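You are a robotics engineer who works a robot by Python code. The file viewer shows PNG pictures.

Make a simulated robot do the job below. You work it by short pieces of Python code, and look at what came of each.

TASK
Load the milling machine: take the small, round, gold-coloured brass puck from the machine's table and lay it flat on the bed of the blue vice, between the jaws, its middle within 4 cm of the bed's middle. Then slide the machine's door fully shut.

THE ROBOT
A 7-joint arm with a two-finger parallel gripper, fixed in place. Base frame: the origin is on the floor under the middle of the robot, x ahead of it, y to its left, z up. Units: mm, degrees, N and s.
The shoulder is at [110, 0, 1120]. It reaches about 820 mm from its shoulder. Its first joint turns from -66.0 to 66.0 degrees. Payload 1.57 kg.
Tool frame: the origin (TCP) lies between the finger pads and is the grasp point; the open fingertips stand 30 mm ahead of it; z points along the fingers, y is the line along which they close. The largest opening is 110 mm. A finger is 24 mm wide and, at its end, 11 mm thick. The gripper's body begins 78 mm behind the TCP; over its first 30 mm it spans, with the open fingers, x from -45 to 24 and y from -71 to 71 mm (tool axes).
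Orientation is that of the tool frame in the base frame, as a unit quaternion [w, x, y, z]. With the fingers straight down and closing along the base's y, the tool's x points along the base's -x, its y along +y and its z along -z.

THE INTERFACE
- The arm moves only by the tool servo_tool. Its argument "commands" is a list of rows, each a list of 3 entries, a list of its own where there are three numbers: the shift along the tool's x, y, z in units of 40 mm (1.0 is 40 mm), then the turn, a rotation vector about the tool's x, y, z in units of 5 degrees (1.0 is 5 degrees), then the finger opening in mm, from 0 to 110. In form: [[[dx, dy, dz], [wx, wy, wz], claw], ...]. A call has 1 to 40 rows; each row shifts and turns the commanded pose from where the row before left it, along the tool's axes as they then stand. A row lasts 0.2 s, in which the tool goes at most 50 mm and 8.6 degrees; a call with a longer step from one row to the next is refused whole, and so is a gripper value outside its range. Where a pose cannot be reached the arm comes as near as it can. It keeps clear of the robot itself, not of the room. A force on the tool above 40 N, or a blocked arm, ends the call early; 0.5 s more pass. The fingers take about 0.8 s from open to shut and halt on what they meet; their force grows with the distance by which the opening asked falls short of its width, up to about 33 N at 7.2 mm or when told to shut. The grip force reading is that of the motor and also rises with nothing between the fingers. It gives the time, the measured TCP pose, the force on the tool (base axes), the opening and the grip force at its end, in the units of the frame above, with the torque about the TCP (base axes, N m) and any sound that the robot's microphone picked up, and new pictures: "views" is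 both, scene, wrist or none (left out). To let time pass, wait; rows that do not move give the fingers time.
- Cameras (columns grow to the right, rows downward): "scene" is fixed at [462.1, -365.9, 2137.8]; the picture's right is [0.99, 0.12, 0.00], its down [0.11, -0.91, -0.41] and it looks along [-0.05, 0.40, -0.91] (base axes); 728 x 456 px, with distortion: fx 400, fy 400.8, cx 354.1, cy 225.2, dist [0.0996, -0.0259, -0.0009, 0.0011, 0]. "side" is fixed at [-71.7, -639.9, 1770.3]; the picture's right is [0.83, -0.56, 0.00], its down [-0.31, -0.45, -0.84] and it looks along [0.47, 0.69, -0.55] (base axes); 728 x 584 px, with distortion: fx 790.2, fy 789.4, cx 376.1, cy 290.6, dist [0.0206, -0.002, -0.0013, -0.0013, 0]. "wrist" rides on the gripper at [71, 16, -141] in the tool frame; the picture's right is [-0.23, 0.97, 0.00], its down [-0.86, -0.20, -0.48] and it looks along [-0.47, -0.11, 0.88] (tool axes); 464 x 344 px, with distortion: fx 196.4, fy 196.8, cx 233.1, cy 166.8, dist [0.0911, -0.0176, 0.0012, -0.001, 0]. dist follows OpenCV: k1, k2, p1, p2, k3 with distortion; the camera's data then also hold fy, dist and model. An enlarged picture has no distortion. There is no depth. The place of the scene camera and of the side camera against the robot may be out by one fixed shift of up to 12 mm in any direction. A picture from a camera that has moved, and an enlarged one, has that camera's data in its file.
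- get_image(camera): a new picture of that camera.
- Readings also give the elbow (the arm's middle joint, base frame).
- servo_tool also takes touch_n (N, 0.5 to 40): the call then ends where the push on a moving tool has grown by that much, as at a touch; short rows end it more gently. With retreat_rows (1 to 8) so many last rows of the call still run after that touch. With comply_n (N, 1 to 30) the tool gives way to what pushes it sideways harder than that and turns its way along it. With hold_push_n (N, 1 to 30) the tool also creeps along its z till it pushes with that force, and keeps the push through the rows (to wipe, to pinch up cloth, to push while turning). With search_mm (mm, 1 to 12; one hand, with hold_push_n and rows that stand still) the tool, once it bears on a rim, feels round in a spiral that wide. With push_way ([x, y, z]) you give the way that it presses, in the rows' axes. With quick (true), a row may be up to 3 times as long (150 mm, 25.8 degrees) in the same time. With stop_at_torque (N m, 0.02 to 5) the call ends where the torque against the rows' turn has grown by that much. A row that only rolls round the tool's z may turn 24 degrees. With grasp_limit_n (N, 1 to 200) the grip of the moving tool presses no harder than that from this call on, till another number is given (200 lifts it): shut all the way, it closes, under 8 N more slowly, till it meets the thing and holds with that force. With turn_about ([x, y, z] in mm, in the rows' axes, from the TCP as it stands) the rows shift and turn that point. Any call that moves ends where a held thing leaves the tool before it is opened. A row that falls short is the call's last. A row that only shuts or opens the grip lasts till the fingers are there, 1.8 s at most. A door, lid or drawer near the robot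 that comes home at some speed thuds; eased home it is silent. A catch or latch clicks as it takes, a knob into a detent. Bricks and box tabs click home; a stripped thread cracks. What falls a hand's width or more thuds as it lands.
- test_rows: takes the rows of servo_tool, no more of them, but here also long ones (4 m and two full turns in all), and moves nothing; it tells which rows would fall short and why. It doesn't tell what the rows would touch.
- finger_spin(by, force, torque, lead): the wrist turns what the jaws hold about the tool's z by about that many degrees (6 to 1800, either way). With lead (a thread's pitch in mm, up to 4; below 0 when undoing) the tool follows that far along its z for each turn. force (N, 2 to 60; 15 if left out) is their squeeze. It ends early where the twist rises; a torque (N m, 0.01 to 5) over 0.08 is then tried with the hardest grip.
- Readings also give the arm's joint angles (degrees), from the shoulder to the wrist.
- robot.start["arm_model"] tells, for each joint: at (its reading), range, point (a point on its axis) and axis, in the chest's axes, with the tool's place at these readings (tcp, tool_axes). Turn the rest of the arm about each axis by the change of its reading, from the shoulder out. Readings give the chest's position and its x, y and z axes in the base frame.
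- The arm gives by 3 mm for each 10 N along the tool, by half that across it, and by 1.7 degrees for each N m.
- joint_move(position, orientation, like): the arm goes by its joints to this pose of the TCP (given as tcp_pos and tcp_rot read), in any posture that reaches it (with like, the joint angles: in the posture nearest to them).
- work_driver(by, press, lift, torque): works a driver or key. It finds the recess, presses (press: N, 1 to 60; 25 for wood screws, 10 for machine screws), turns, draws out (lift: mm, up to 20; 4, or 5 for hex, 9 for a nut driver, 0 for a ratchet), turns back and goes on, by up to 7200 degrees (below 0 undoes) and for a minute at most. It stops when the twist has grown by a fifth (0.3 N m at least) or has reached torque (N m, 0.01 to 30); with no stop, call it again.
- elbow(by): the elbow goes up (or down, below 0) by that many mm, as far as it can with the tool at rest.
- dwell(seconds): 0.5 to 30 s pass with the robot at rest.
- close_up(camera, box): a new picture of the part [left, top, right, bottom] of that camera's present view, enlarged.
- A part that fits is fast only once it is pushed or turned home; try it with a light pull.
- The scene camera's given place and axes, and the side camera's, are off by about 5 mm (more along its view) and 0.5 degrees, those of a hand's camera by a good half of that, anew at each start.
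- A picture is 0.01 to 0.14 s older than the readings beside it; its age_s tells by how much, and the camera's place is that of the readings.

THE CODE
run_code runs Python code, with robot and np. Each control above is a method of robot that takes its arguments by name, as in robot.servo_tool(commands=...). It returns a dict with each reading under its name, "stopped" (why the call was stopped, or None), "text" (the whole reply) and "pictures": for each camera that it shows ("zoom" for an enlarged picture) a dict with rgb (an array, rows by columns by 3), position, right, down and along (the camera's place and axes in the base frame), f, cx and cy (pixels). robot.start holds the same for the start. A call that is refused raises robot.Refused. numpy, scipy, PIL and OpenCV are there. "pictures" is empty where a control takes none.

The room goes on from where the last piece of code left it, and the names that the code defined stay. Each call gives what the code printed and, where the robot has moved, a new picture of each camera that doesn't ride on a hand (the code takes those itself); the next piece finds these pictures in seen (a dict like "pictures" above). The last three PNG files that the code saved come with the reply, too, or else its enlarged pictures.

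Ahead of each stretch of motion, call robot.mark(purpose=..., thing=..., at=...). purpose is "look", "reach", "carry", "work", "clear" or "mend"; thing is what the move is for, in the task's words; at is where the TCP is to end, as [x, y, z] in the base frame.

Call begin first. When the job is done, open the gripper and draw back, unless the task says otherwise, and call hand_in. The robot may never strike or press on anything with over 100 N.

Request:
begin()

```text
The code runs in /workdir/runs/start0.
time: 0.0
tcp_pos: [342.2, 66.9, 1340.0]
tcp_rot: [0.0, -0.001, 1.0, -0.001]
wrist_force: [-0.6, 0.6, -0.3]
moment: [0.04, 0.0, -0.02]
width: 110.2
finger_force: 0.0
joint angles: [-26.0, -0.6, 1.1, 67.6, 0.0, 113.1, 27.1]
elbow: [129.4, 12.3, 1452.5]
chest position: [110.0, 0.3, 1120.1]
chest axes: [[1.0, 0.0, 0.0], [0.0, 1.0, 0.0], [0.0, 0.0, 1.0]]
at 0 s; pictures: scene, side
```

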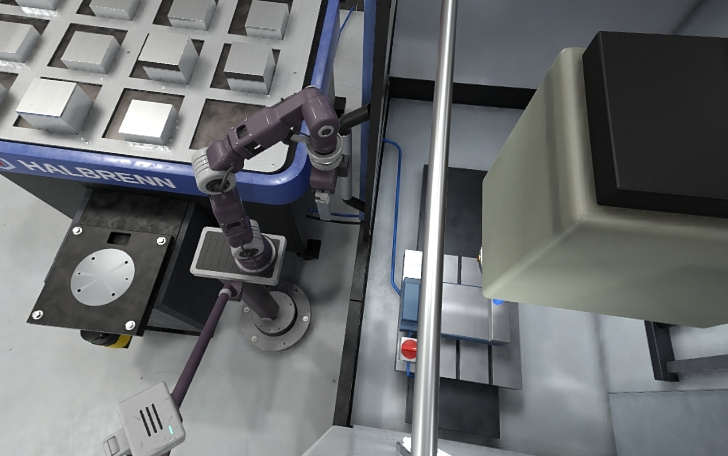

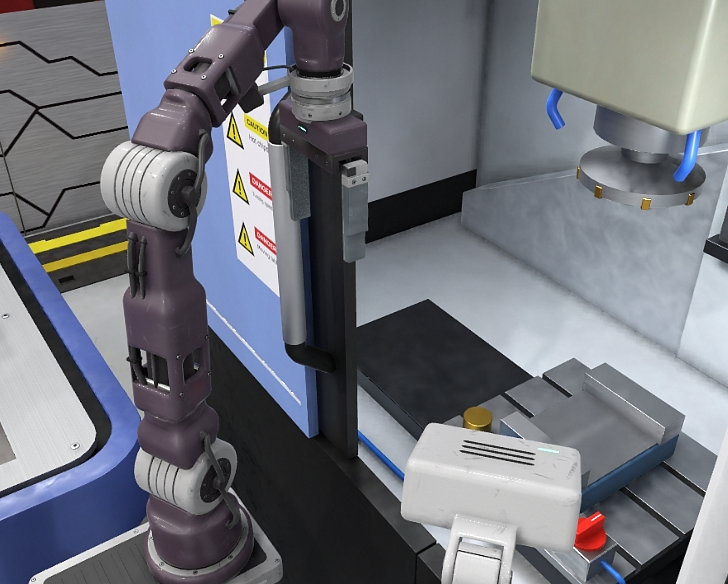

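```python
print(robot.start.keys())
print(robot.start['arm_model'])
from PIL import Image
for k,v in robot.start['pictures'].items():
    print(k,{a:b for a,b in v.items() if a!='rgb'})
w=robot.get_image(camera='wrist')
print(w['text'])
p=w['pictures']['wrist'];print({a:b for a,b in p.items() if a!='rgb'})
Image.fromarray(p['rgb']).resize((928,688),Image.LANCZOS).save('w0.png')
z1=robot.close_up(camera='side',box=[420,330,720,570])
Image.fromarray(z1['pictures']['zoom']['rgb']).save('z1.png')
z2=robot.close_up(camera='scene',box=[350,220,560,400])
Image.fromarray(z2['pictures']['zoom']['rgb']).save('z2.png')
print(z2['text'],{a:b for a,b in z2['pictures']['zoom'].items() if a!='rgb'})
```

```text
dict_keys(['stopped', 'text', 'time', 'tcp_pos', 'tcp_rot', 'wrist_force', 'moment', 'width', 'finger_force', 'joint angles', 'elbow', 'chest position', 'chest axes', 'pictures', 'arm_model'])
{'at': [-25.96, -0.65, 1.12, 67.56, 0.01, 113.09, 27.09], 'range': [[-64.0, 64.0], [-84.0, 118.0], [-147.0, 147.0], [2.0, 147.0], [-164.0, 164.0], [-115.0, 115.0], [-172.0, 172.0]], 'point': [[0.0, 0.0, -114.0], [0.0, 0.0, 0.0], [-1.0, -0.5, 100.9], [20.6, 10.6, 336.7], [75.0, 38.4, 392.0], [231.8, 66.6, 457.0], [231.8, 66.6, 393.0]], 'axis': [[0.0, 0.0, -1.0], [-0.4378, 0.8991, 0.0], [-0.0101, -0.0049, 0.9999], [-0.4553, 0.8903, -0.0002], [0.819, 0.4189, 0.3922], [-0.4554, 0.8903, 0.0], [0.0001, 0.0, -1.0]], 'slides': [False, False, False, False, False, False, False], 'tcp': [231.8, 66.6, 220.0], 'tool_axes': [[-1.0, 0.0001, -0.0001], [0.0001, 1.0, 0.0], [0.0001, 0.0, -1.0]]}
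scene {'position': array([ 462.1, -365.9, 2137.8]), 'right': array([0.9926, 0.1216, 0.    ]), 'down': array([ 0.1111, -0.9069, -0.4064]), 'along': array([-0.0494,  0.4034, -0.9137]), 'f': 400.0, 'cx': 354.1, 'cy': 225.2, 'fy': 400.8, 'dist': array([ 0.0996, -0.0259, -0.0009,  0.0011,  0.    ]), 'model': 'radial', 'age_s': 0.045}
wrist {'position': array([ 269.7,   83.4, 1481.8]), 'right': array([ 2.276e-01,  9.737e-01, -4.000e-04]), 'down': array([ 0.8551, -0.1997,  0.4787]), 'along': array([ 0.4659, -0.1092, -0.8781]), 'f': 196.4, 'cx': 233.1, 'cy': 166.8, 'fy': 196.8, 'dist': array([ 0.0911, -0.0176,  0.0012, -0.001 ,  0.    ]), 'model': 'radial', 'age_s': 0.026}
side {'position': array([ -71.7, -639.9, 1770.3]), 'right': array([ 0.8252, -0.5648,  0.    ]), 'down': array([-0.3081, -0.4502, -0.8381]), 'along': array([ 0.4733,  0.6916, -0.5456]), 'f': 790.2, 'cx': 376.1, 'cy': 290.6, 'fy': 789.4, 'dist': array([ 0.0206, -0.002 , -0.0013, -0.0013,  0.    ]), 'model': 'radial', 'age_s': 0.027}
taken
{'position': array([ 269.7,   83.4, 1481.8]), 'right': array([ 2.276e-01,  9.737e-01, -4.000e-04]), 'down': array([ 0.8551, -0.1997,  0.4787]), 'along': array([ 0.4659, -0.1092, -0.8781]), 'f': 196.4, 'cx': 233.1, 'cy': 166.8, 'fy': 196.8, 'dist': array([ 0.0911, -0.0176,  0.0012, -0.001 ,  0.    ]), 'model': 'radial', 'age_s': 0.026}
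2.56 times; it has an f, cx and cy of its own {'position': array([ 462.1, -365.9, 2137.8]), 'right': array([0.9926, 0.1216, 0.    ]), 'down': array([ 0.1111, -0.9069, -0.4064]), 'along': array([-0.0494,  0.4034, -0.9137]), 'f': 1025.6, 'cx': 111.7, 'cy': 13.3, 'age_s': 0.045}
at 0 s; pictures: w0.png, z1.png, z2.png
```

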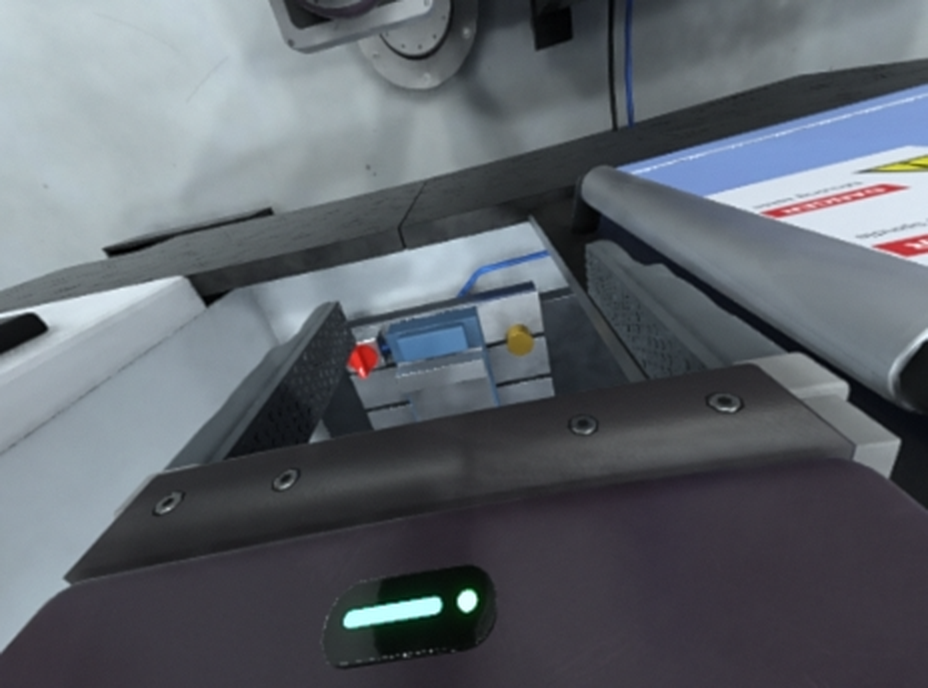

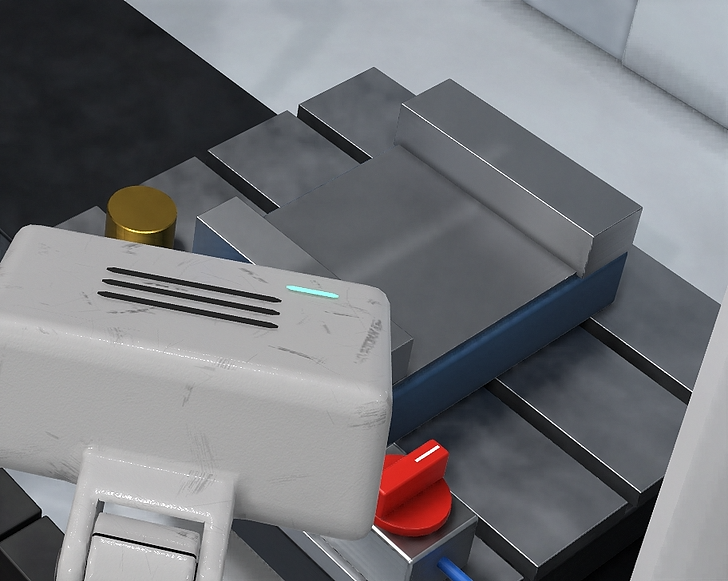

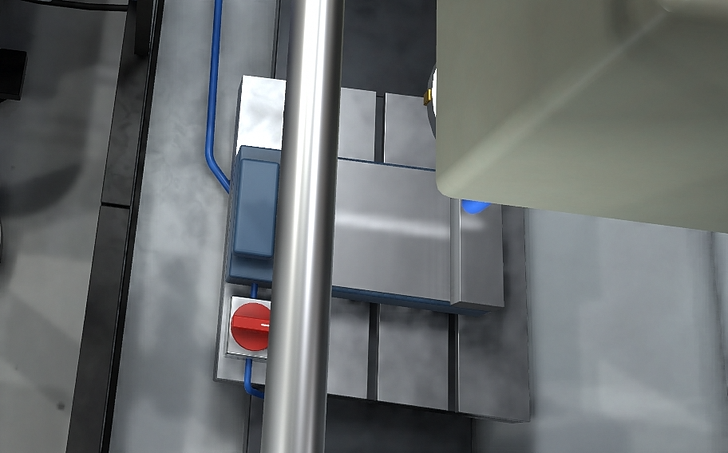

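```python
import cv2
from scipy.spatial.transform import Rotation as Rot
def ray(p,u,v):
    f=p['f'];fy=p.get('fy',f)
    if p.get('dist') is not None:
        K=np.array([[f,0,p['cx']],[0,fy,p['cy']],[0,0,1]])
        x,y=cv2.undistortPoints(np.array([[[u,v]]],float),K,np.array(p['dist'],float))[0,0]
    else: x,y=(u-p['cx'])/f,(v-p['cy'])/fy
    d=x*np.array(p['right'])+y*np.array(p['down'])+np.array(p['along'])
    return np.array(p['position'],float),d/np.linalg.norm(d)
def tri(*rs):
    A=np.zeros((3,3));b=np.zeros(3)
    for o,d in rs:
        M=np.eye(3)-np.outer(d,d);A+=M;b+=M@o
    X=np.linalg.solve(A,b)
    return X.round(1),[round(float(np.linalg.norm(np.cross(X-o,d))),1) for o,d in rs]
def onpl(r,ax,val):
    o,d=r;return (o+d*(val-o[ax])/d[ax]).round(1)
def proj(p,X):
    X=np.array(X,float)-p['position']
    x,y,z=X@p['right'],X@p['down'],X@p['along']
    x/=z;y/=z
    if p.get('dist') is not None:
        k1,k2,p1,p2,k3=p['dist'];r2=x*x+y*y;s=1+k1*r2+k2*r2*r2
        x,y=x*s+2*p1*x*y+p2*(r2+2*x*x),y*s+p1*(r2+2*y*y)+2*p2*x*y
    return np.array([p['cx']+p['f']*x,p['cy']+p.get('fy',p['f'])*y])
def zoom(cam,box,name=None):
    z=robot.close_up(camera=cam,box=box)['pictures']['zoom']
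    if name: Image.fromarray(z['rgb']).save(name)
    print(name,z['rgb'].shape,z['f'])
    return z
Z1=z1['pictures']['zoom'];Z2=z2['pictures']['zoom'];W0=p
S0=robot.start['pictures']['scene'];D0=robot.start['pictures']['side']
Z3=zoom('wrist',[165,125,295,222],'z3.png')
Z4=zoom('side',[220,60,420,460],'z4.png')
Z5=zoom('scene',[280,60,420,260],'z5.png')
```

```text
z3.png (348, 464, 3) 708.1
z4.png (581, 728, 3) 1148.7
z5.png (453, 728, 3) 921.3
at 0 s; pictures: z3.png, z4.png, z5.png
```

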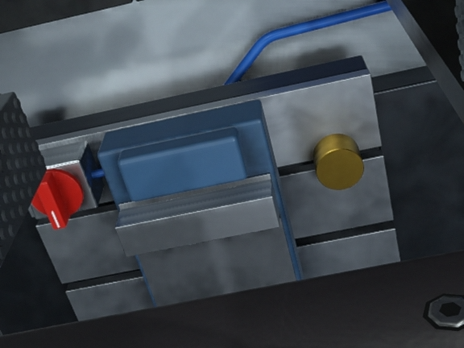

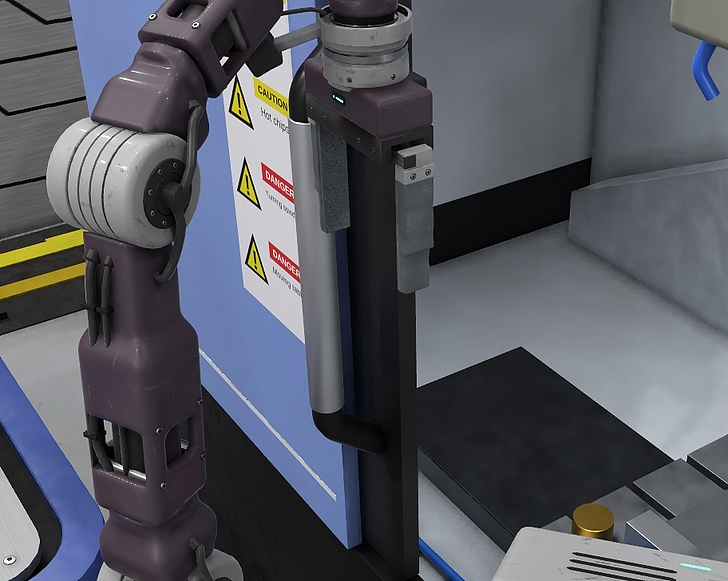

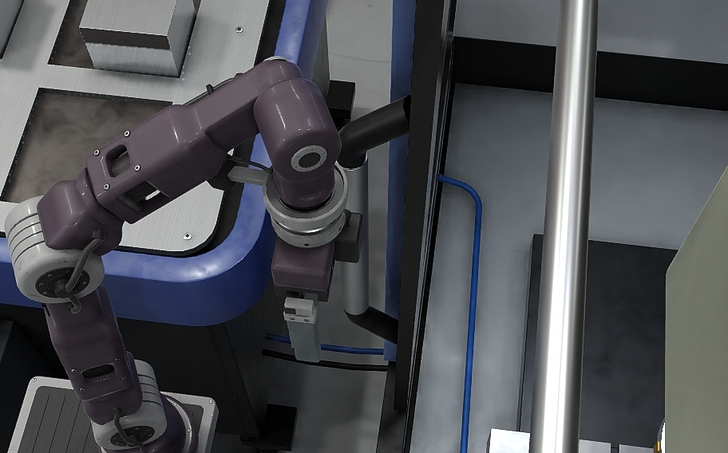

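```python
print('puck top',tri(ray(Z1,142,208),ray(Z3,340.5,169)))
print('far jaw top outer near',tri(ray(Z1,642,208),ray(Z2,503,307)))
print('far jaw top inner near',tri(ray(Z1,592,236),ray(Z2,461,303)))
print('far jaw bottom inner near',tri(ray(Z1,580,275),ray(Z2,451,302)))
print('near jaw top left, outer',tri(ray(Z1,196,217),ray(Z3,274,197)))
print('near jaw top left, inner',tri(ray(Z1,237,197),ray(Z3,278,226)))
print('red knob tip',tri(ray(Z1,438,446),ray(Z3,58,226)))
print('table corner',tri(ray(Z2,243,75),ray(Z3,369,70)))
print('handle bottom',tri(ray(Z4,327,410),ray(Z5,356,311),ray(W0,600/2,185/2)))
print('handle top',tri(ray(Z4,305,122),ray(Z5,353,163)))
print('door blue bottom corner',tri(ray(Z4,349,548),ray(Z5,385,361)))
Z6=zoom('side',[450,390,570,486],'z6.png')
Z7=zoom('scene',[270,300,520,456],'z7.png')
Z8=zoom('side',[480,0,728,260],'z8.png')
```

```text
puck top (array([645.1,  98.2, 855.3]), [0.9, 0.9])
far jaw top outer near (array([ 894.5, -130.4,  895. ]), [7.0, 7.0])
far jaw top inner near (array([ 844.7, -130.6,  895.3]), [8.4, 8.4])
far jaw bottom inner near (array([ 845.9, -126. ,  856.7]), [5.9, 5.9])
near jaw top left, outer (array([629.5,  30.1, 906.8]), [1.6, 1.6])
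near jaw top left, inner (array([662.2,  27. , 909.6]), [0.9, 0.9])
red knob tip (array([ 621.8, -188.6,  895.9]), [0.7, 0.7])
table corner (array([579.5, 153.2, 787.4]), [6.3, 6.3])
handle bottom (array([ 363.2,  200. , 1062.2]), [6.6, 8.2, 4.0])
handle top (array([ 366.6,  207.4, 1372.4]), [7.4, 7.4])
door blue bottom corner (array([402.7, 245.6, 816.1]), [5.6, 5.6])
z6.png (581, 728, 3) 4780.9
z7.png (453, 728, 3) 1182.5
z8.png (581, 728, 3) 1770.3
at 0 s; pictures: z6.png, z7.png, z8.png
```

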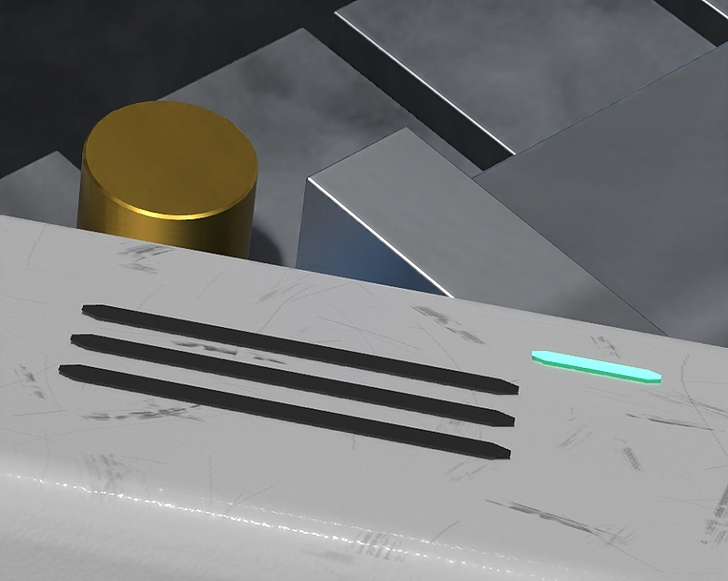

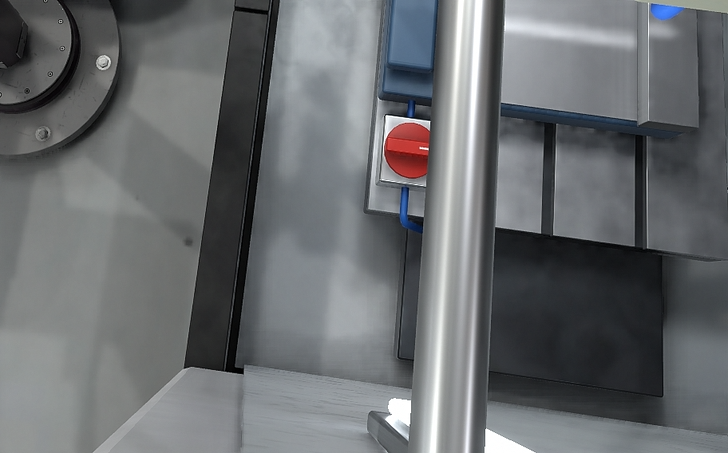

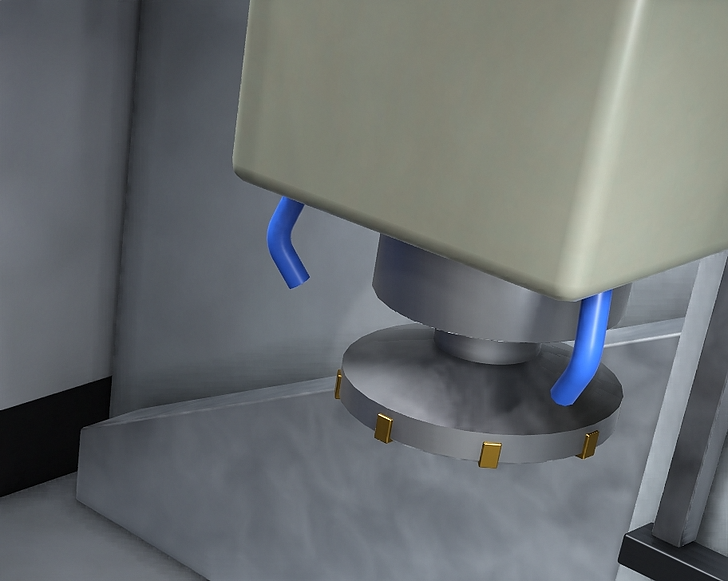

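```python
print('head near-front bottom',tri(ray(Z8,568,298),ray(Z2,441,192)))
print('head far-front bottom',tri(ray(Z8,234,168),ray(S0,483,180)))
print('cutter insert',tri(ray(Z8,383,428),ray(Z2,428,97)))
print('cutter insert',tri(ray(Z8,338,385),ray(Z2,428,97)))
print('nozzle',tri(ray(Z8,590,365),ray(Z2,475,207)))
o,d=ray(Z6,171,159);dist=np.dot(np.array([645,98,855])-o,Z6['along']);print('diam',176/Z6['f']*dist)
print('diam wrist',47/Z3['f']*np.dot(np.array([645,98,855])-Z3['position'],Z3['along']))
print('sill seam outer',tri(ray(Z2,102,204),ray(D0,417,552),ray(W0,400/2,226/2)))
print('sill seam inner',tri(ray(Z2,129,207),ray(W0,404/2,246/2)))
print('jamb bottom front',tri(ray(Z7,186,368),ray(W0,186/2,277/2)))
print('jamb bottom',tri(ray(Z7,243,368),ray(W0,240/2,288/2)))
print('door edge bottom inner',tri(ray(Z4,419,572),ray(W0,531/2,217/2)))
Z9=zoom('side',[280,380,460,524],'z9.png')
Z10=zoom('wrist',[240,50,400,170],'z10.png')
Z11=zoom('wrist',[0,90,160,210],'z11.png')
```

```text
head near-front bottom (array([ 662.9, -160.7, 1444. ]), [5.4, 5.4])
head far-front bottom (array([ 662.2,   71.3, 1445.7]), [4.8, 4.8])
cutter insert (array([ 688.8,  -44. , 1320.1]), [5.7, 5.7])
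cutter insert (array([ 672.8,  -40.6, 1345.4]), [21.5, 21.5])
nozzle (array([ 701.2, -155.8, 1397.6]), [5.0, 5.0])
diam 49.65849184881508
diam wrist 48.03219659652591
sill seam outer (array([403.6, -55.6, 827.5]), [8.0, 3.7, 7.0])
sill seam inner (array([439.1, -59.1, 821.3]), [8.6, 8.6])
jamb bottom front (array([ 403.9, -422.3,  841.5]), [4.6, 4.6])
jamb bottom (array([ 463.1, -418.2,  740.8]), [1.2, 1.2])
door edge bottom inner (array([430.7, 150.9, 841. ]), [2.6, 2.6])
z9.png (581, 728, 3) 3187.3
z10.png (348, 464, 3) 585.3
z11.png (348, 464, 3) 583.1
at 0 s; pictures: z9.png, z10.png, z11.png
```

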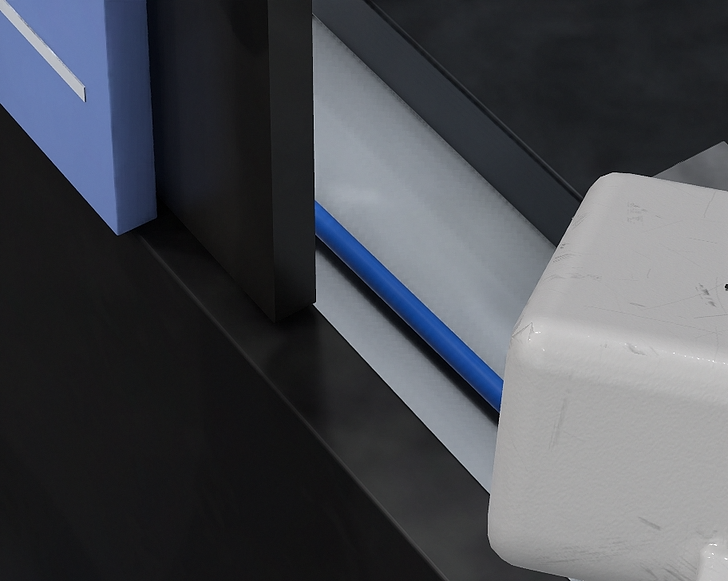

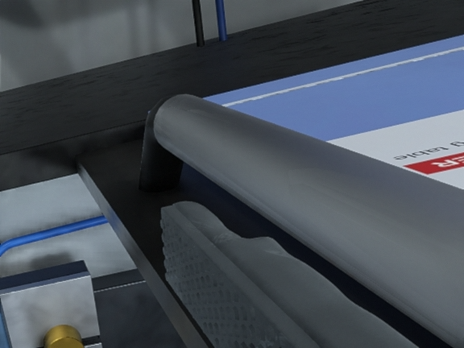

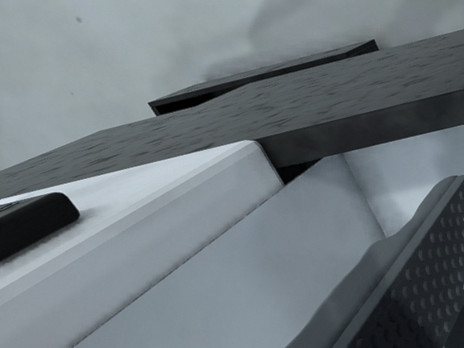

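```python
print('white box led',tri(ray(S0,171,430),ray(D0,548,450)))
print('black thing',onpl(ray(Z11,79,218),0,404),onpl(ray(Z11,60,193),0,385))
print('jamb',onpl(ray(Z11,255,140),2,835),onpl(ray(Z11,285,184),2,835),onpl(ray(Z11,325,156),2,835))
print('door edge',onpl(ray(Z9,275,322),2,835),onpl(ray(Z9,315,302),2,835),onpl(ray(Z9,118,235),2,835),onpl(ray(Z9,157,217),2,835))
AM=robot.start['arm_model'];CH=np.array(robot.start['chest position'])
def fk(q,all=False):
    R=np.eye(3);t=np.zeros(3);pts=[]
    for i in range(7):
        a=np.array(AM['axis'][i]);a/=np.linalg.norm(a);P=np.array(AM['point'][i])
        pts.append(R@P+t+CH)
        Ri=Rot.from_rotvec(a*np.radians(q[i]-AM['at'][i])).as_matrix()
        t=t+R@(P-Ri@P);R=R@Ri
    T=R@np.array(AM['tcp'])+t+CH;RR=R@np.array(AM['tool_axes']).T
    return (T,RR,np.array(pts)) if all else (T,RR)
RD=np.diag([-1.,1,-1])
def ori(tilt,yaw=0):
    return Rot.from_euler('z',yaw,degrees=True).as_matrix()@Rot.from_euler('y',-tilt,degrees=True).as_matrix()@RD
def q2R(q): return Rot.from_quat([q[1],q[2],q[3],q[0]]).as_matrix()
def R2q(R):
    x,y,z,w=Rot.from_matrix(R).as_quat();return [w,x,y,z]
def rows_from(poses,P,R):
    rows=[]
    for P2,R2,c in poses:
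        rows.append([(R.T@(np.array(P2)-P)/40).tolist(),(np.degrees(Rot.from_matrix(R.T@R2).as_rotvec())/5).tolist(),float(c)])
        P,R=np.array(P2,float),R2
    return rows
P0=np.array(robot.start['tcp_pos']);R0=q2R(robot.start['tcp_rot'])
print(ori(25,10).round(2))
poses=[([400,30,1250],ori(8,3),100),([520,40,1080],ori(20,8),85),([600,90,960],ori(25,10),75),([645,98,838],ori(25,10),75),([640,98,960],ori(25,10),40),([755,-50,960],ori(25,-4),40),([755,-50,890],ori(25,-4),40)]
print(robot.test_rows(commands=rows_from(poses,P0,R0)))
```

```text
white box led (array([ 193.9, -425.7, 1449.1]), [0.6, 0.6])
black thing [ 404.  -530.3  977.1] [ 385.  -579.4  935.8]
jamb [ 398.9 -430.3  835. ] [ 458.2 -425.8  835. ] [ 435.9 -360.2  835. ]
door edge [415.8 153.6 835. ] [435.3 153.8 835. ] [388.7 232.9 835. ] [407.7 232.9 835. ]
[[-0.89 -0.17  0.42]
 [-0.16  0.98  0.07]
 [-0.42  0.   -0.91]]
{'stopped': None, 'text': 'every row is in reach', 'every row is in reach': '', 'pictures': {}}
at 0 s; pictures: scene, side
```

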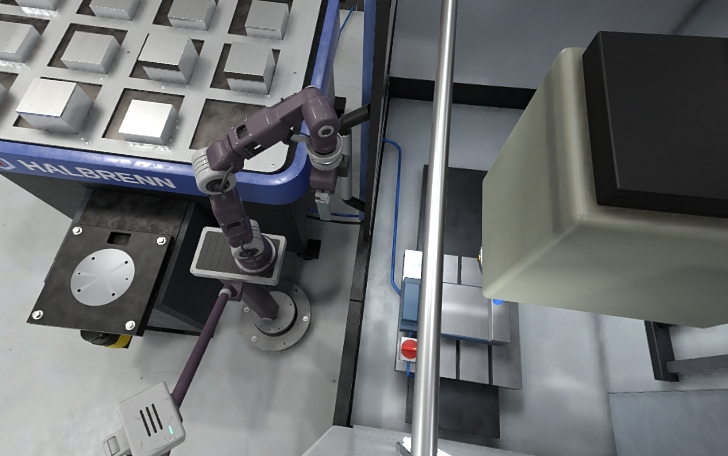

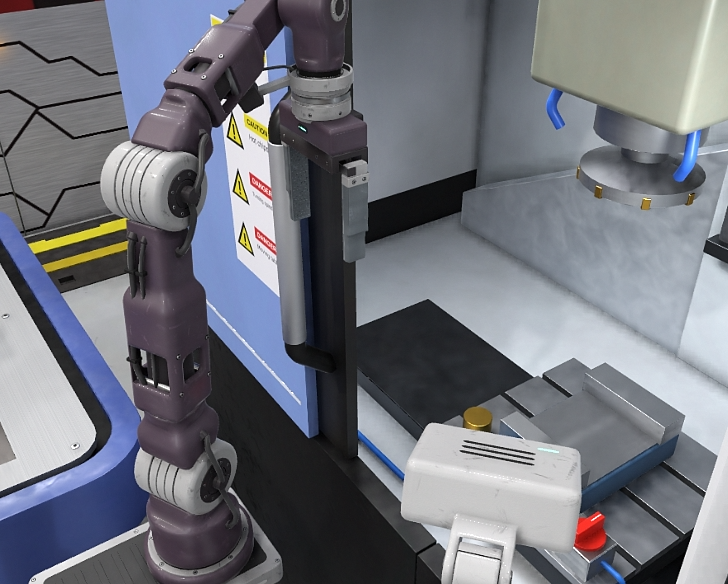

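```python
from scipy.interpolate import CubicSpline, PchipInterpolator
from scipy.spatial.transform import RotationSpline
cur={'P':P0.copy(),'R':R0.copy(),'c':110.}
def smooth(wps,step=36,astep=6,ramp=3,start=None,pchip=False):
    st=start or (cur['P'],cur['R'],cur['c'])
    W=[st]+list(wps)
    Ps=np.array([w[0] for w in W],float);Rs=Rot.from_matrix([w[1] for w in W]);cs=[w[2] for w in W]
    d=[max(np.linalg.norm(Ps[i+1]-Ps[i])/step,np.degrees((Rs[i].inv()*Rs[i+1]).magnitude())/astep,1e-3) for i in range(len(W)-1)]
    s=np.r_[0,np.cumsum(d)]
    sp=PchipInterpolator(s,Ps) if pchip else CubicSpline(s,Ps,bc_type='natural')
    rv=PchipInterpolator(s,(Rs*Rs[0].inv()).as_rotvec())
    n=int(np.ceil(s[-1]))+ramp
    v=np.array([min(1,(i+1)/(ramp+1),(n-i)/(ramp+1)) for i in range(n)])
    ss=np.cumsum(v)/v.sum()*s[-1]
    return [(sp(t),(Rot.from_rotvec(rv(t))*Rs[0]).as_matrix(),float(np.interp(t,s,cs))) for t in ss]
def run(poses,**kw):
    r=robot.servo_tool(commands=rows_from(poses,cur['P'],cur['R']),**kw)
    if r['stopped']:
        cur.update(P=np.array(r['tcp_pos']),R=q2R(r['tcp_rot']),c=poses[-1][2])
    else: cur.update(P=np.array(poses[-1][0],float),R=poses[-1][1],c=poses[-1][2])
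    print(r['text']);print('cmd',cur['P'].round(1),'ang err',np.degrees(Rot.from_matrix(q2R(r['tcp_rot'])@cur['R'].T).as_rotvec()).round(2))
    return r
RG=ori(25,8)
pre=np.array([645,98,838])-120*RG[:,2]
ps=smooth([([400,32,1245],ori(8,2),100),([515,48,1070],ori(20,6),86),(pre,RG,76)])
print(len(ps),robot.test_rows(commands=rows_from(ps,cur['P'],cur['R']))['text'])
robot.mark(purpose='reach',thing='brass puck',at=[645,98,838])
r=run(ps,views='wrist')
W1=r['pictures']['wrist'];Image.fromarray(W1['rgb']).resize((928,688),Image.LANCZOS).save('w1.png')
u,v=proj(W1,[645,98,840]);print(u,v)
Z12=zoom('wrist',[int(u-50),int(v-38),int(u+50),int(v+37)],'z12.png')
```

```text
17 every row is in reach
time: 4.0
tcp_pos: [594.5, 91.4, 946.9]
tcp_rot: [0.216, -0.067, 0.974, 0.017]
wrist_force: [-0.3, -0.6, 0.4]
moment: [-0.02, -0.01, 0.02]
width: 76.0
finger_force: 0.1
joint angles: [-22.3, 41.6, -6.1, 108.6, -2.8, 5.3, 13.4]
elbow: [335.7, 89.1, 1353.0]
joints allow a turn about the tool's z of: [220.0, -270.0]
chest position: [110.0, 0.3, 1120.1]
chest axes: [[1.0, 0.0, 0.0], [0.0, 1.0, 0.0], [0.0, 0.0, 1.0]]
cmd [594.8  90.9 946.8] ang err [ 0.24  0.01 -0.08]
232.4442610193203 122.34104643105054
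z12.png (348, 464, 3) 916.2
at 4 s; pictures: scene, side, w1.png, z12.png
```

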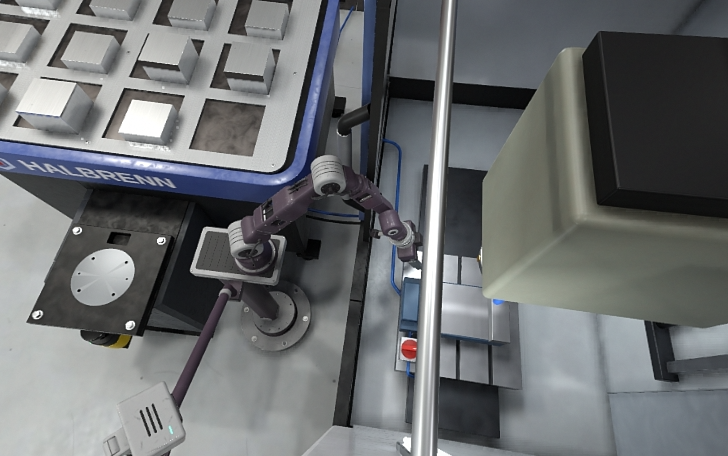

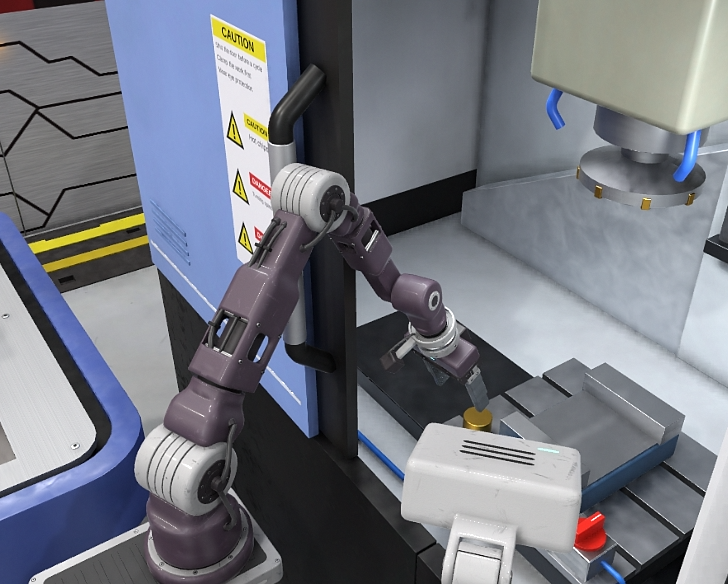

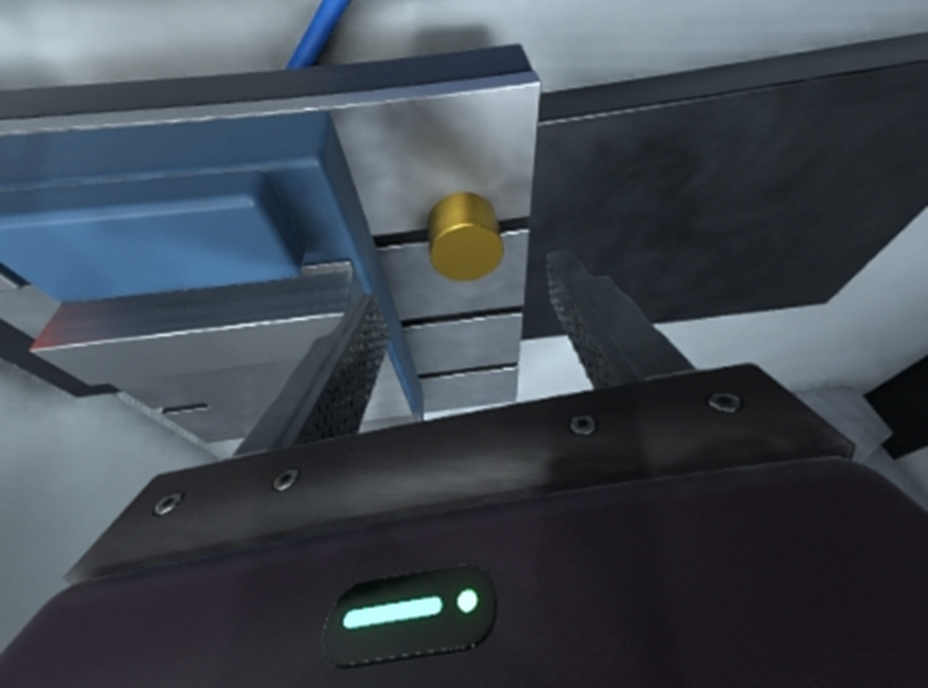

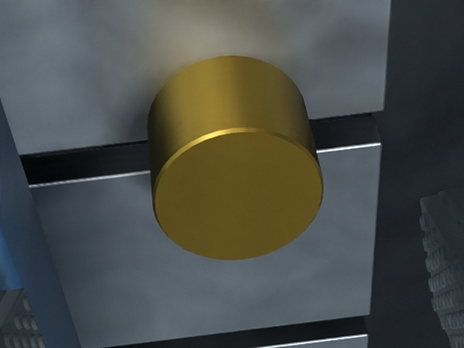

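```python
print('puck top',tri(ray(Z6,171,159),ray(Z12,238.5,195)), tri(ray(Z3,340.5,169),ray(Z12,238.5,195)),tri(ray(Z6,171,159),ray(Z3,340.5,169),ray(Z12,238.5,195)))
print('table corner',tri(ray(W1,540/2-.25,83/2-.25),ray(Z3,369,70)),tri(ray(W1,540/2-.25,83/2-.25),ray(Z2,243,75)))
print('slot far edge end',tri(ray(Z12,381,144),ray(Z3,383,155)))
print('slot near edge end',tri(ray(Z12,384,111),ray(Z6,56,151)))
print('slot2 near edge end',tri(ray(Z12,369,316),ray(Z6,303,28)))
print('jaw corner',tri(ray(W1,31/2,349/2),ray(Z3,116,227)))
from scipy.optimize import least_squares
def ik(P,R,q0,w=np.ones(7),lam=0.02):
    def f(q):
        T,RR=fk(q);return np.r_[T-P,np.degrees(Rot.from_matrix(RR@R.T).as_rotvec())*5,lam*w*(q-q0)]
    rg=np.array(AM['range'])
    s=least_squares(f,np.clip(q0,rg[:,0]+.01,rg[:,1]-.01),bounds=(rg[:,0],rg[:,1]));return s.x,np.linalg.norm(s.fun[:6])
q=np.array(r['joint angles']);print(fk(q,True)[2].round(0),fk(q)[0])
for t in np.linspace(0.2,1,5):
    q,e=ik(pre+RG[:,2]*120*t,RG,q);print(q.round(1),round(e,2),fk(q,True)[2][3].round(0))
u,v=proj(S0,r['elbow']);Z13=zoom('scene',[int(u-70),int(v-70),int(u+90),int(v+70)],'z13.png')
Z14=zoom('side',[220,50,440,390],'z14.png')
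```

```text
puck top (array([643.8,  98.6, 852.2]), [1.7, 1.7]) (array([661. ,  99. , 830.4]), [0.3, 0.3]) (array([645.5,  98.7, 851.9]), [1.0, 2.3, 2.8])
table corner (array([564.4, 146.2, 813.6]), [1.1, 1.1]) (array([582.9, 158.9, 776.9]), [3.8, 3.8])
slot far edge end (array([667.1, 147.6, 808.1]), [0.7, 0.7])
slot near edge end (array([643. , 145. , 822.6]), [0.5, 0.5])
slot2 near edge end (array([740.2, 145.9, 820.5]), [1.4, 1.4])
jaw corner (array([ 634.6, -132.3,  897.8]), [1.1, 1.1])
[[ 110.    0. 1006.]
 [ 110.    0. 1120.]
 [ 172.   26. 1196.]
 [ 336.   90. 1354.]
 [ 397.  105. 1300.]
 [ 495.   78. 1161.]
 [ 521.   82. 1103.]] [593.70290382  92.26440764 946.37470021]
[-21.7  45.7  -5.9 106.   -3.    3.8  13.5] 0.0 [ 352.   94. 1336.]
[-21.2  49.7  -5.6 103.3  -3.2   2.5  13.7] 0.0 [ 366.   97. 1317.]
[-20.7  53.7  -5.4 100.3  -3.5   1.6  13.9] 0.0 [ 379.  100. 1298.]
[-20.3  57.7  -5.1  96.8  -3.8   1.   14.3] 0.0 [ 391.  102. 1277.]
[-19.9  61.7  -4.9  92.9  -4.2   0.8  14.7] 0.0 [ 401.  103. 1256.]
z13.png (453, 728, 3) 1307.8
z14.png (581, 728, 3) 1352.1
at 4 s; pictures: z13.png, z14.png
```

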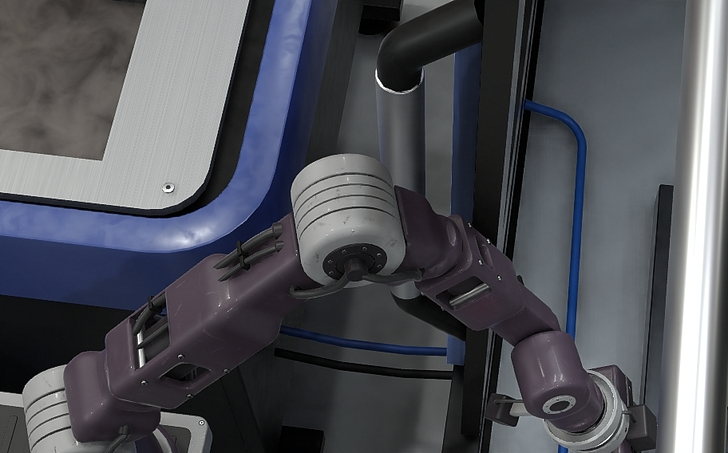

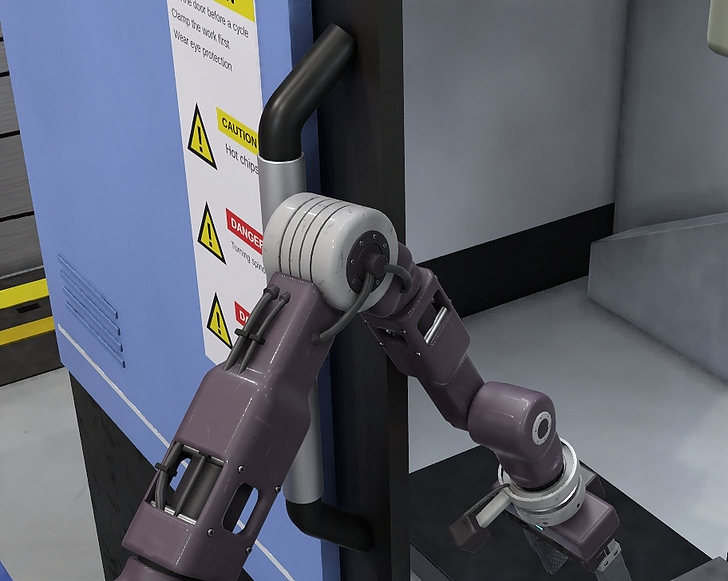

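```python
def goldmask(p):
    a=p['rgb'].astype(float);a=cv2.GaussianBlur(a,(0,0),0.8)
    m=((a[...,0]-a[...,2])/(a.sum(2)+20)>0.12).astype(np.uint8)
    n,l,st,c=cv2.connectedComponentsWithStats(m);k=1+np.argmax(st[1:,4]);return (l==k).astype(np.uint8)
m=goldmask(Z12);C=max(cv2.findContours(m,cv2.RETR_EXTERNAL,cv2.CHAIN_APPROX_NONE)[0],key=len)[:,0].astype(float)
th=np.linspace(0,2*np.pi,120,endpoint=False)
def circ(p,x,y,z,rr): return np.array([proj(p,[x+rr*np.cos(t),y+rr*np.sin(t),z]) for t in th])
for rad in (24,24.5,25):
    def f(v):
        H=cv2.convexHull(np.vstack([circ(Z12,v[0],v[1],v[2],rad),circ(Z12,v[0],v[1],v[3],rad)]).astype(np.float32))
        return [cv2.pointPolygonTest(H,tuple(c),True)-0.5 for c in C[::4]]
    s=least_squares(f,[645,98,852,815],diff_step=1e-4,loss='soft_l1');print(rad,s.x.round(1),np.std(s.fun).round(2), 'side ray at that z',onpl(ray(Z6,171,159),2,s.x[2]+1))
im=Z12['rgb'].copy()
for z in s.x[2:]: cv2.polylines(im,[circ(Z12,s.x[0],s.x[1],z,rad).round().astype(np.int32)],True,(255,0,0),1)
Image.fromarray(im).save('fit.png')
qn=np.array(r['joint angles'])
G=np.array([638,97.5,853])
for tilt in (25,30):
  for q3 in (-6,-12,-18,-24,-30,6,12,18,24):
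    q0=qn.copy();q0[2]=q3;w=np.ones(7);w[2]=60
    RR=ori(tilt,8)
    q,e=ik(G-60*RR[:,2],RR,q0,w);q2,e2=ik(G,RR,q,w)
    print(tilt,q.round(0),round(e,1),fk(q,True)[2][3:5].round(0).tolist(),'|',q2.round(0),fk(q2,True)[2][3:5].round(0).tolist())
```

```text
24 [651.1  98.5 843.9 807.4] 1.87 side ray at that z [651.7 105.6 844.9]
24.5 [654.9  98.7 839.7 802.4] 1.87 side ray at that z [654.9 109.  840.7]
25 [658.7  98.9 835.5 797.5] 1.87 side ray at that z [658.2 112.3 836.5]
25 [-21.  49.  -6. 107. -20.  -0.  30.] 0.1 [[363.0, 95.0, 1322.0], [418.0, 108.0, 1263.0]] | [-20.  59.  -6.  99. -19.  -2.  29.] [[394.0, 103.0, 1272.0], [448.0, 114.0, 1210.0]]
25 [-25.  50. -12.  98.  29.   9. -17.] 0.0 [[363.0, 110.0, 1315.0], [427.0, 121.0, 1265.0]] | [-23.  60. -12.  88.  36.   9. -23.] [[393.0, 116.0, 1264.0], [457.0, 126.0, 1213.0]]
25 [-27.  51. -18.  95.  44.  14. -30.] 0.0 [[361.0, 121.0, 1311.0], [428.0, 128.0, 1264.0]] | [-26.  61. -18.  86.  50.  14. -34.] [[391.0, 127.0, 1259.0], [457.0, 133.0, 1211.0]]
25 [-30.  53. -24.  94.  54.  18. -38.] 0.0 [[359.0, 133.0, 1305.0], [428.0, 136.0, 1261.0]] | [-28.  63. -24.  85.  60.  18. -42.] [[388.0, 138.0, 1253.0], [457.0, 141.0, 1208.0]]
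25 [-33.  54. -30.  93.  62.  22. -44.] 0.0 [[357.0, 145.0, 1299.0], [428.0, 144.0, 1257.0]] | [-31.  64. -30.  84.  68.  22. -46.] [[385.0, 151.0, 1246.0], [455.0, 150.0, 1203.0]]
25 [-19.  48.  -3. 105. -15.   2.  24.] 5.7 [[366.0, 85.0, 1323.0], [423.0, 100.0, 1265.0]] | [-20.  59.  -5.  96.  -6.   1.  16.] [[395.0, 101.0, 1271.0], [451.0, 114.0, 1212.0]]
25 [-17.  48.  -2. 105. -20.   3.  28.] 9.1 [[367.0, 79.0, 1324.0], [424.0, 94.0, 1266.0]] | [-20.  59.  -5.  96.  -6.   1.  16.] [[395.0, 100.0, 1271.0], [451.0, 113.0, 1212.0]]
25 [   4.   49.   18.  113. -118.   14.  113.] 0.1 [[382.0, -10.0, 1320.0], [430.0, 13.0, 1257.0]] | [   4.   60.   18.  104. -123.   16.  115.] [[414.0, -11.0, 1267.0], [460.0, 12.0, 1203.0]]
25 [   7.   51.   24.  113. -114.   18.  107.] 0.1 [[385.0, -24.0, 1315.0], [431.0, 4.0, 1253.0]] | [   7.   61.   24.  105. -119.   20.  109.] [[416.0, -26.0, 1261.0], [461.0, 3.0, 1198.0]]
30 [-22.  49.  -6. 107.  11.  -6.  -0.] 0.0 [[362.0, 100.0, 1321.0], [417.0, 113.0, 1261.0]] | [-21.  59.  -6.  99.   5.  -7.   7.] [[393.0, 108.0, 1270.0], [446.0, 119.0, 1208.0]]
30 [-26.  49. -12. 112. -14. -11.  28.] 0.0 [[357.0, 116.0, 1319.0], [409.0, 122.0, 1254.0]] | [-25.  60. -12. 103. -17. -12.  31.] [[388.0, 123.0, 1267.0], [438.0, 128.0, 1202.0]]
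30 [-30.  50. -18. 115. -28. -15.  42.] 0.0 [[354.0, 129.0, 1315.0], [404.0, 129.0, 1249.0]] | [-28.  61. -18. 105. -29. -17.  45.] [[384.0, 138.0, 1262.0], [433.0, 136.0, 1196.0]]
30 [-33.  52. -24. 116. -37. -19.  53.] 0.0 [[350.0, 143.0, 1309.0], [400.0, 136.0, 1244.0]] | [-32.  62. -24. 107. -37. -21.  56.] [[379.0, 153.0, 1255.0], [429.0, 144.0, 1190.0]]
30 [-36.  53. -30. 117. -43. -23.  61.] 0.0 [[347.0, 158.0, 1301.0], [397.0, 145.0, 1238.0]] | [-35.  64. -30. 108. -43. -25.  64.] [[375.0, 168.0, 1246.0], [425.0, 152.0, 1182.0]]
30 [-17.  49.  -1. 104.  38.  -4. -31.] 7.0 [[368.0, 78.0, 1323.0], [426.0, 94.0, 1266.0]] | [-19.  59.  -3.  94.  30.  -3. -21.] [[397.0, 95.0, 1271.0], [454.0, 110.0, 1214.0]]
30 [  -1.   49.   12.   98.  106.   -9. -110.] 0.2 [[382.0, 12.0, 1319.0], [445.0, 30.0, 1269.0]] | [  -2.   60.   12.   88.  103.   -9. -109.] [[413.0, 16.0, 1268.0], [476.0, 34.0, 1218.0]]
30 [   2.   50.   18.   98.  100.  -13. -106.] 0.2 [[385.0, -1.0, 1316.0], [447.0, 22.0, 1267.0]] | [   1.   60.   18.   88.   97.  -14. -105.] [[415.0, 2.0, 1264.0], [477.0, 25.0, 1215.0]]
30 [   5.   51.   24.   98.   96.  -17. -104.] 0.1 [[387.0, -15.0, 1312.0], [449.0, 12.0, 1264.0]] | [   4.   61.   24.   88.   93.  -18. -104.] [[417.0, -13.0, 1259.0], [479.0, 14.0, 1211.0]]
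at 4 s; pictures: fit.png
```

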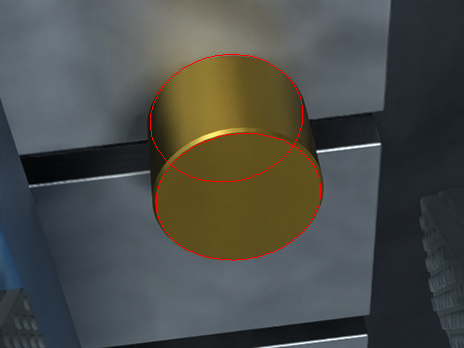

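```python
for rad in (24.5,25):
    def f(v):
        a=circ(Z12,v[0],v[1],v[2]-1,rad);b=circ(Z12,v[0],v[1],v[3]+1,rad);a2=circ(Z12,v[0],v[1],v[2],rad-1)
        return [a[:,0].min()-152,a[:,0].max()-324.5,a[:,1].min()-127.5,max(a[:,1].max(),a2[:,1].max())-259.5,b[:,1].min()-55.5,b[:,0].min()-147.5]
    s=least_squares(f,[645,98,852,815]);print(rad,s.x.round(1),s.fun.round(1),onpl(ray(Z6,171,159),2,s.x[2]))
q=np.array(robot.start['joint angles'])
for P,R,c in ps: q,e=ik(P,R,q)
print('minnorm prediction',q.round(1),'actual',qn)
for tilt in (20,25):
  RR=ori(tilt,6)
  for sg in (-1,1):
    q=qn.copy()
    for q5 in np.arange(0,101,10)*sg:
        q[4]=q5;w=np.ones(7)*.1;w[4]=200
        q,e=ik(G,RR,q,w)
        if q5%20==0: print(tilt,q.round(0),round(e,1),fk(q,True)[2][3:5].round(0).tolist())
# check of fixed cameras against the fingertips
Pm=np.array(r['tcp_pos']);Rm=q2R(r['tcp_rot'])
u,v=proj(D0,Pm);Z15=zoom('side',[int(u-65),int(v-55),int(u+57),int(v+43)])
im=Z15['rgb'].copy()
for sx in(-12,12):
    for sy in (-38,-49,38,49):
        cv2.circle(im,tuple(proj(Z15,Pm+Rm@[sx,sy,30]).round().astype(int).tolist()),2,(255,0,0),-1)
Image.fromarray(im).save('z15.png')
```

```text
24.5 [646.8  98.5 848.7 814.3] [ 0.3 -0.2 -0.2  0.3  0.  -0.1] [648.7 102.5 848.7]
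25 [650.4  98.7 844.7 809.6] [ 0.3 -0.2 -0.2  0.3  0.  -0.1] [651.8 105.8 844.7]
minnorm prediction [-22.4  41.7  -6.4 108.1  -1.4   5.8  11.9] actual [-22.3  41.6  -6.1 108.6  -2.8   5.3  13.4]
20 [-20.  60.  -5.  89.  -0.  12.  12.] 0.0 [[397.0, 102.0, 1266.0], [458.0, 117.0, 1214.0]]
20 [-17.  59.  -1.  93. -20.   9.  30.] 0.0 [[399.0, 89.0, 1270.0], [457.0, 106.0, 1214.0]]
20 [-15.  58.   1.  97. -40.   7.  48.] 0.0 [[400.0, 78.0, 1273.0], [455.0, 95.0, 1214.0]]
20 [-12.  58.   3.  99. -60.   6.  66.] 0.0 [[402.0, 66.0, 1275.0], [455.0, 82.0, 1214.0]]
20 [ -7.  58.   8. 101. -80.   8.  83.] 0.0 [[407.0, 43.0, 1275.0], [458.0, 61.0, 1213.0]]
20 [  17.   70.   49.  101. -100.   42.   83.] 0.0 [[424.0, -75.0, 1218.0], [471.0, -25.0, 1171.0]]
20 [-20.  60.  -5.  89.  -0.  12.  12.] 0.0 [[397.0, 102.0, 1266.0], [458.0, 117.0, 1214.0]]
20 [-23.  61. -11.  85.  20.  16.  -5.] 0.0 [[394.0, 117.0, 1260.0], [460.0, 129.0, 1212.0]]
20 [-28.  63. -21.  81.  40.  22. -20.] 0.0 [[390.0, 137.0, 1250.0], [460.0, 144.0, 1206.0]]
20 [-34.  67. -36.  79.  60.  31. -33.] 0.0 [[383.0, 165.0, 1231.0], [457.0, 164.0, 1193.0]]
20 [-41.  75. -56.  77.  80.  46. -40.] 0.0 [[373.0, 200.0, 1191.0], [450.0, 190.0, 1164.0]]
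20 [-47.  89. -81.  77. 100.  66. -40.] 0.0 [[360.0, 226.0, 1121.0], [441.0, 210.0, 1111.0]]
25 [-22.  59.  -7.  95.  -0.   2.  13.] 0.0 [[393.0, 109.0, 1269.0], [450.0, 122.0, 1211.0]]
25 [-22.  59.  -7.  99. -20.  -2.  33.] 0.0 [[392.0, 109.0, 1271.0], [446.0, 119.0, 1209.0]]
25 [-24.  59. -12. 102. -40.  -7.  54.] 0.0 [[389.0, 116.0, 1270.0], [441.0, 121.0, 1206.0]]
25 [-31.  62. -26. 105. -60. -18.  79.] 0.0 [[381.0, 147.0, 1258.0], [434.0, 137.0, 1195.0]]
25 [-29.  61. -27. 102. -79. -18.  96.] 14.5 [[385.0, 137.0, 1260.0], [442.0, 126.0, 1201.0]]
25 [   2.   60.   21.  102. -101.   18.   96.] 14.5 [[414.0, -2.0, 1266.0], [463.0, 25.0, 1206.0]]
25 [-22.  59.  -7.  95.  -0.   2.  13.] 0.0 [[393.0, 109.0, 1269.0], [450.0, 122.0, 1211.0]]
25 [-23.  60.  -9.  91.  20.   6.  -6.] 0.0 [[392.0, 114.0, 1266.0], [454.0, 126.0, 1212.0]]
25 [-25.  61. -15.  87.  40.  11. -23.] 0.0 [[390.0, 124.0, 1261.0], [456.0, 133.0, 1211.0]]
25 [-30.  63. -26.  85.  60.  18. -39.] 0.0 [[386.0, 145.0, 1251.0], [455.0, 147.0, 1206.0]]
25 [-38.  69. -44.  83.  80.  32. -48.] 0.0 [[375.0, 182.0, 1223.0], [448.0, 174.0, 1186.0]]
25 [-47.  83. -71.  83. 100.  54. -48.] 0.0 [[357.0, 228.0, 1151.0], [435.0, 208.0, 1132.0]]
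None (581, 728, 3) 4680.6
at 4 s; pictures: z15.png
```

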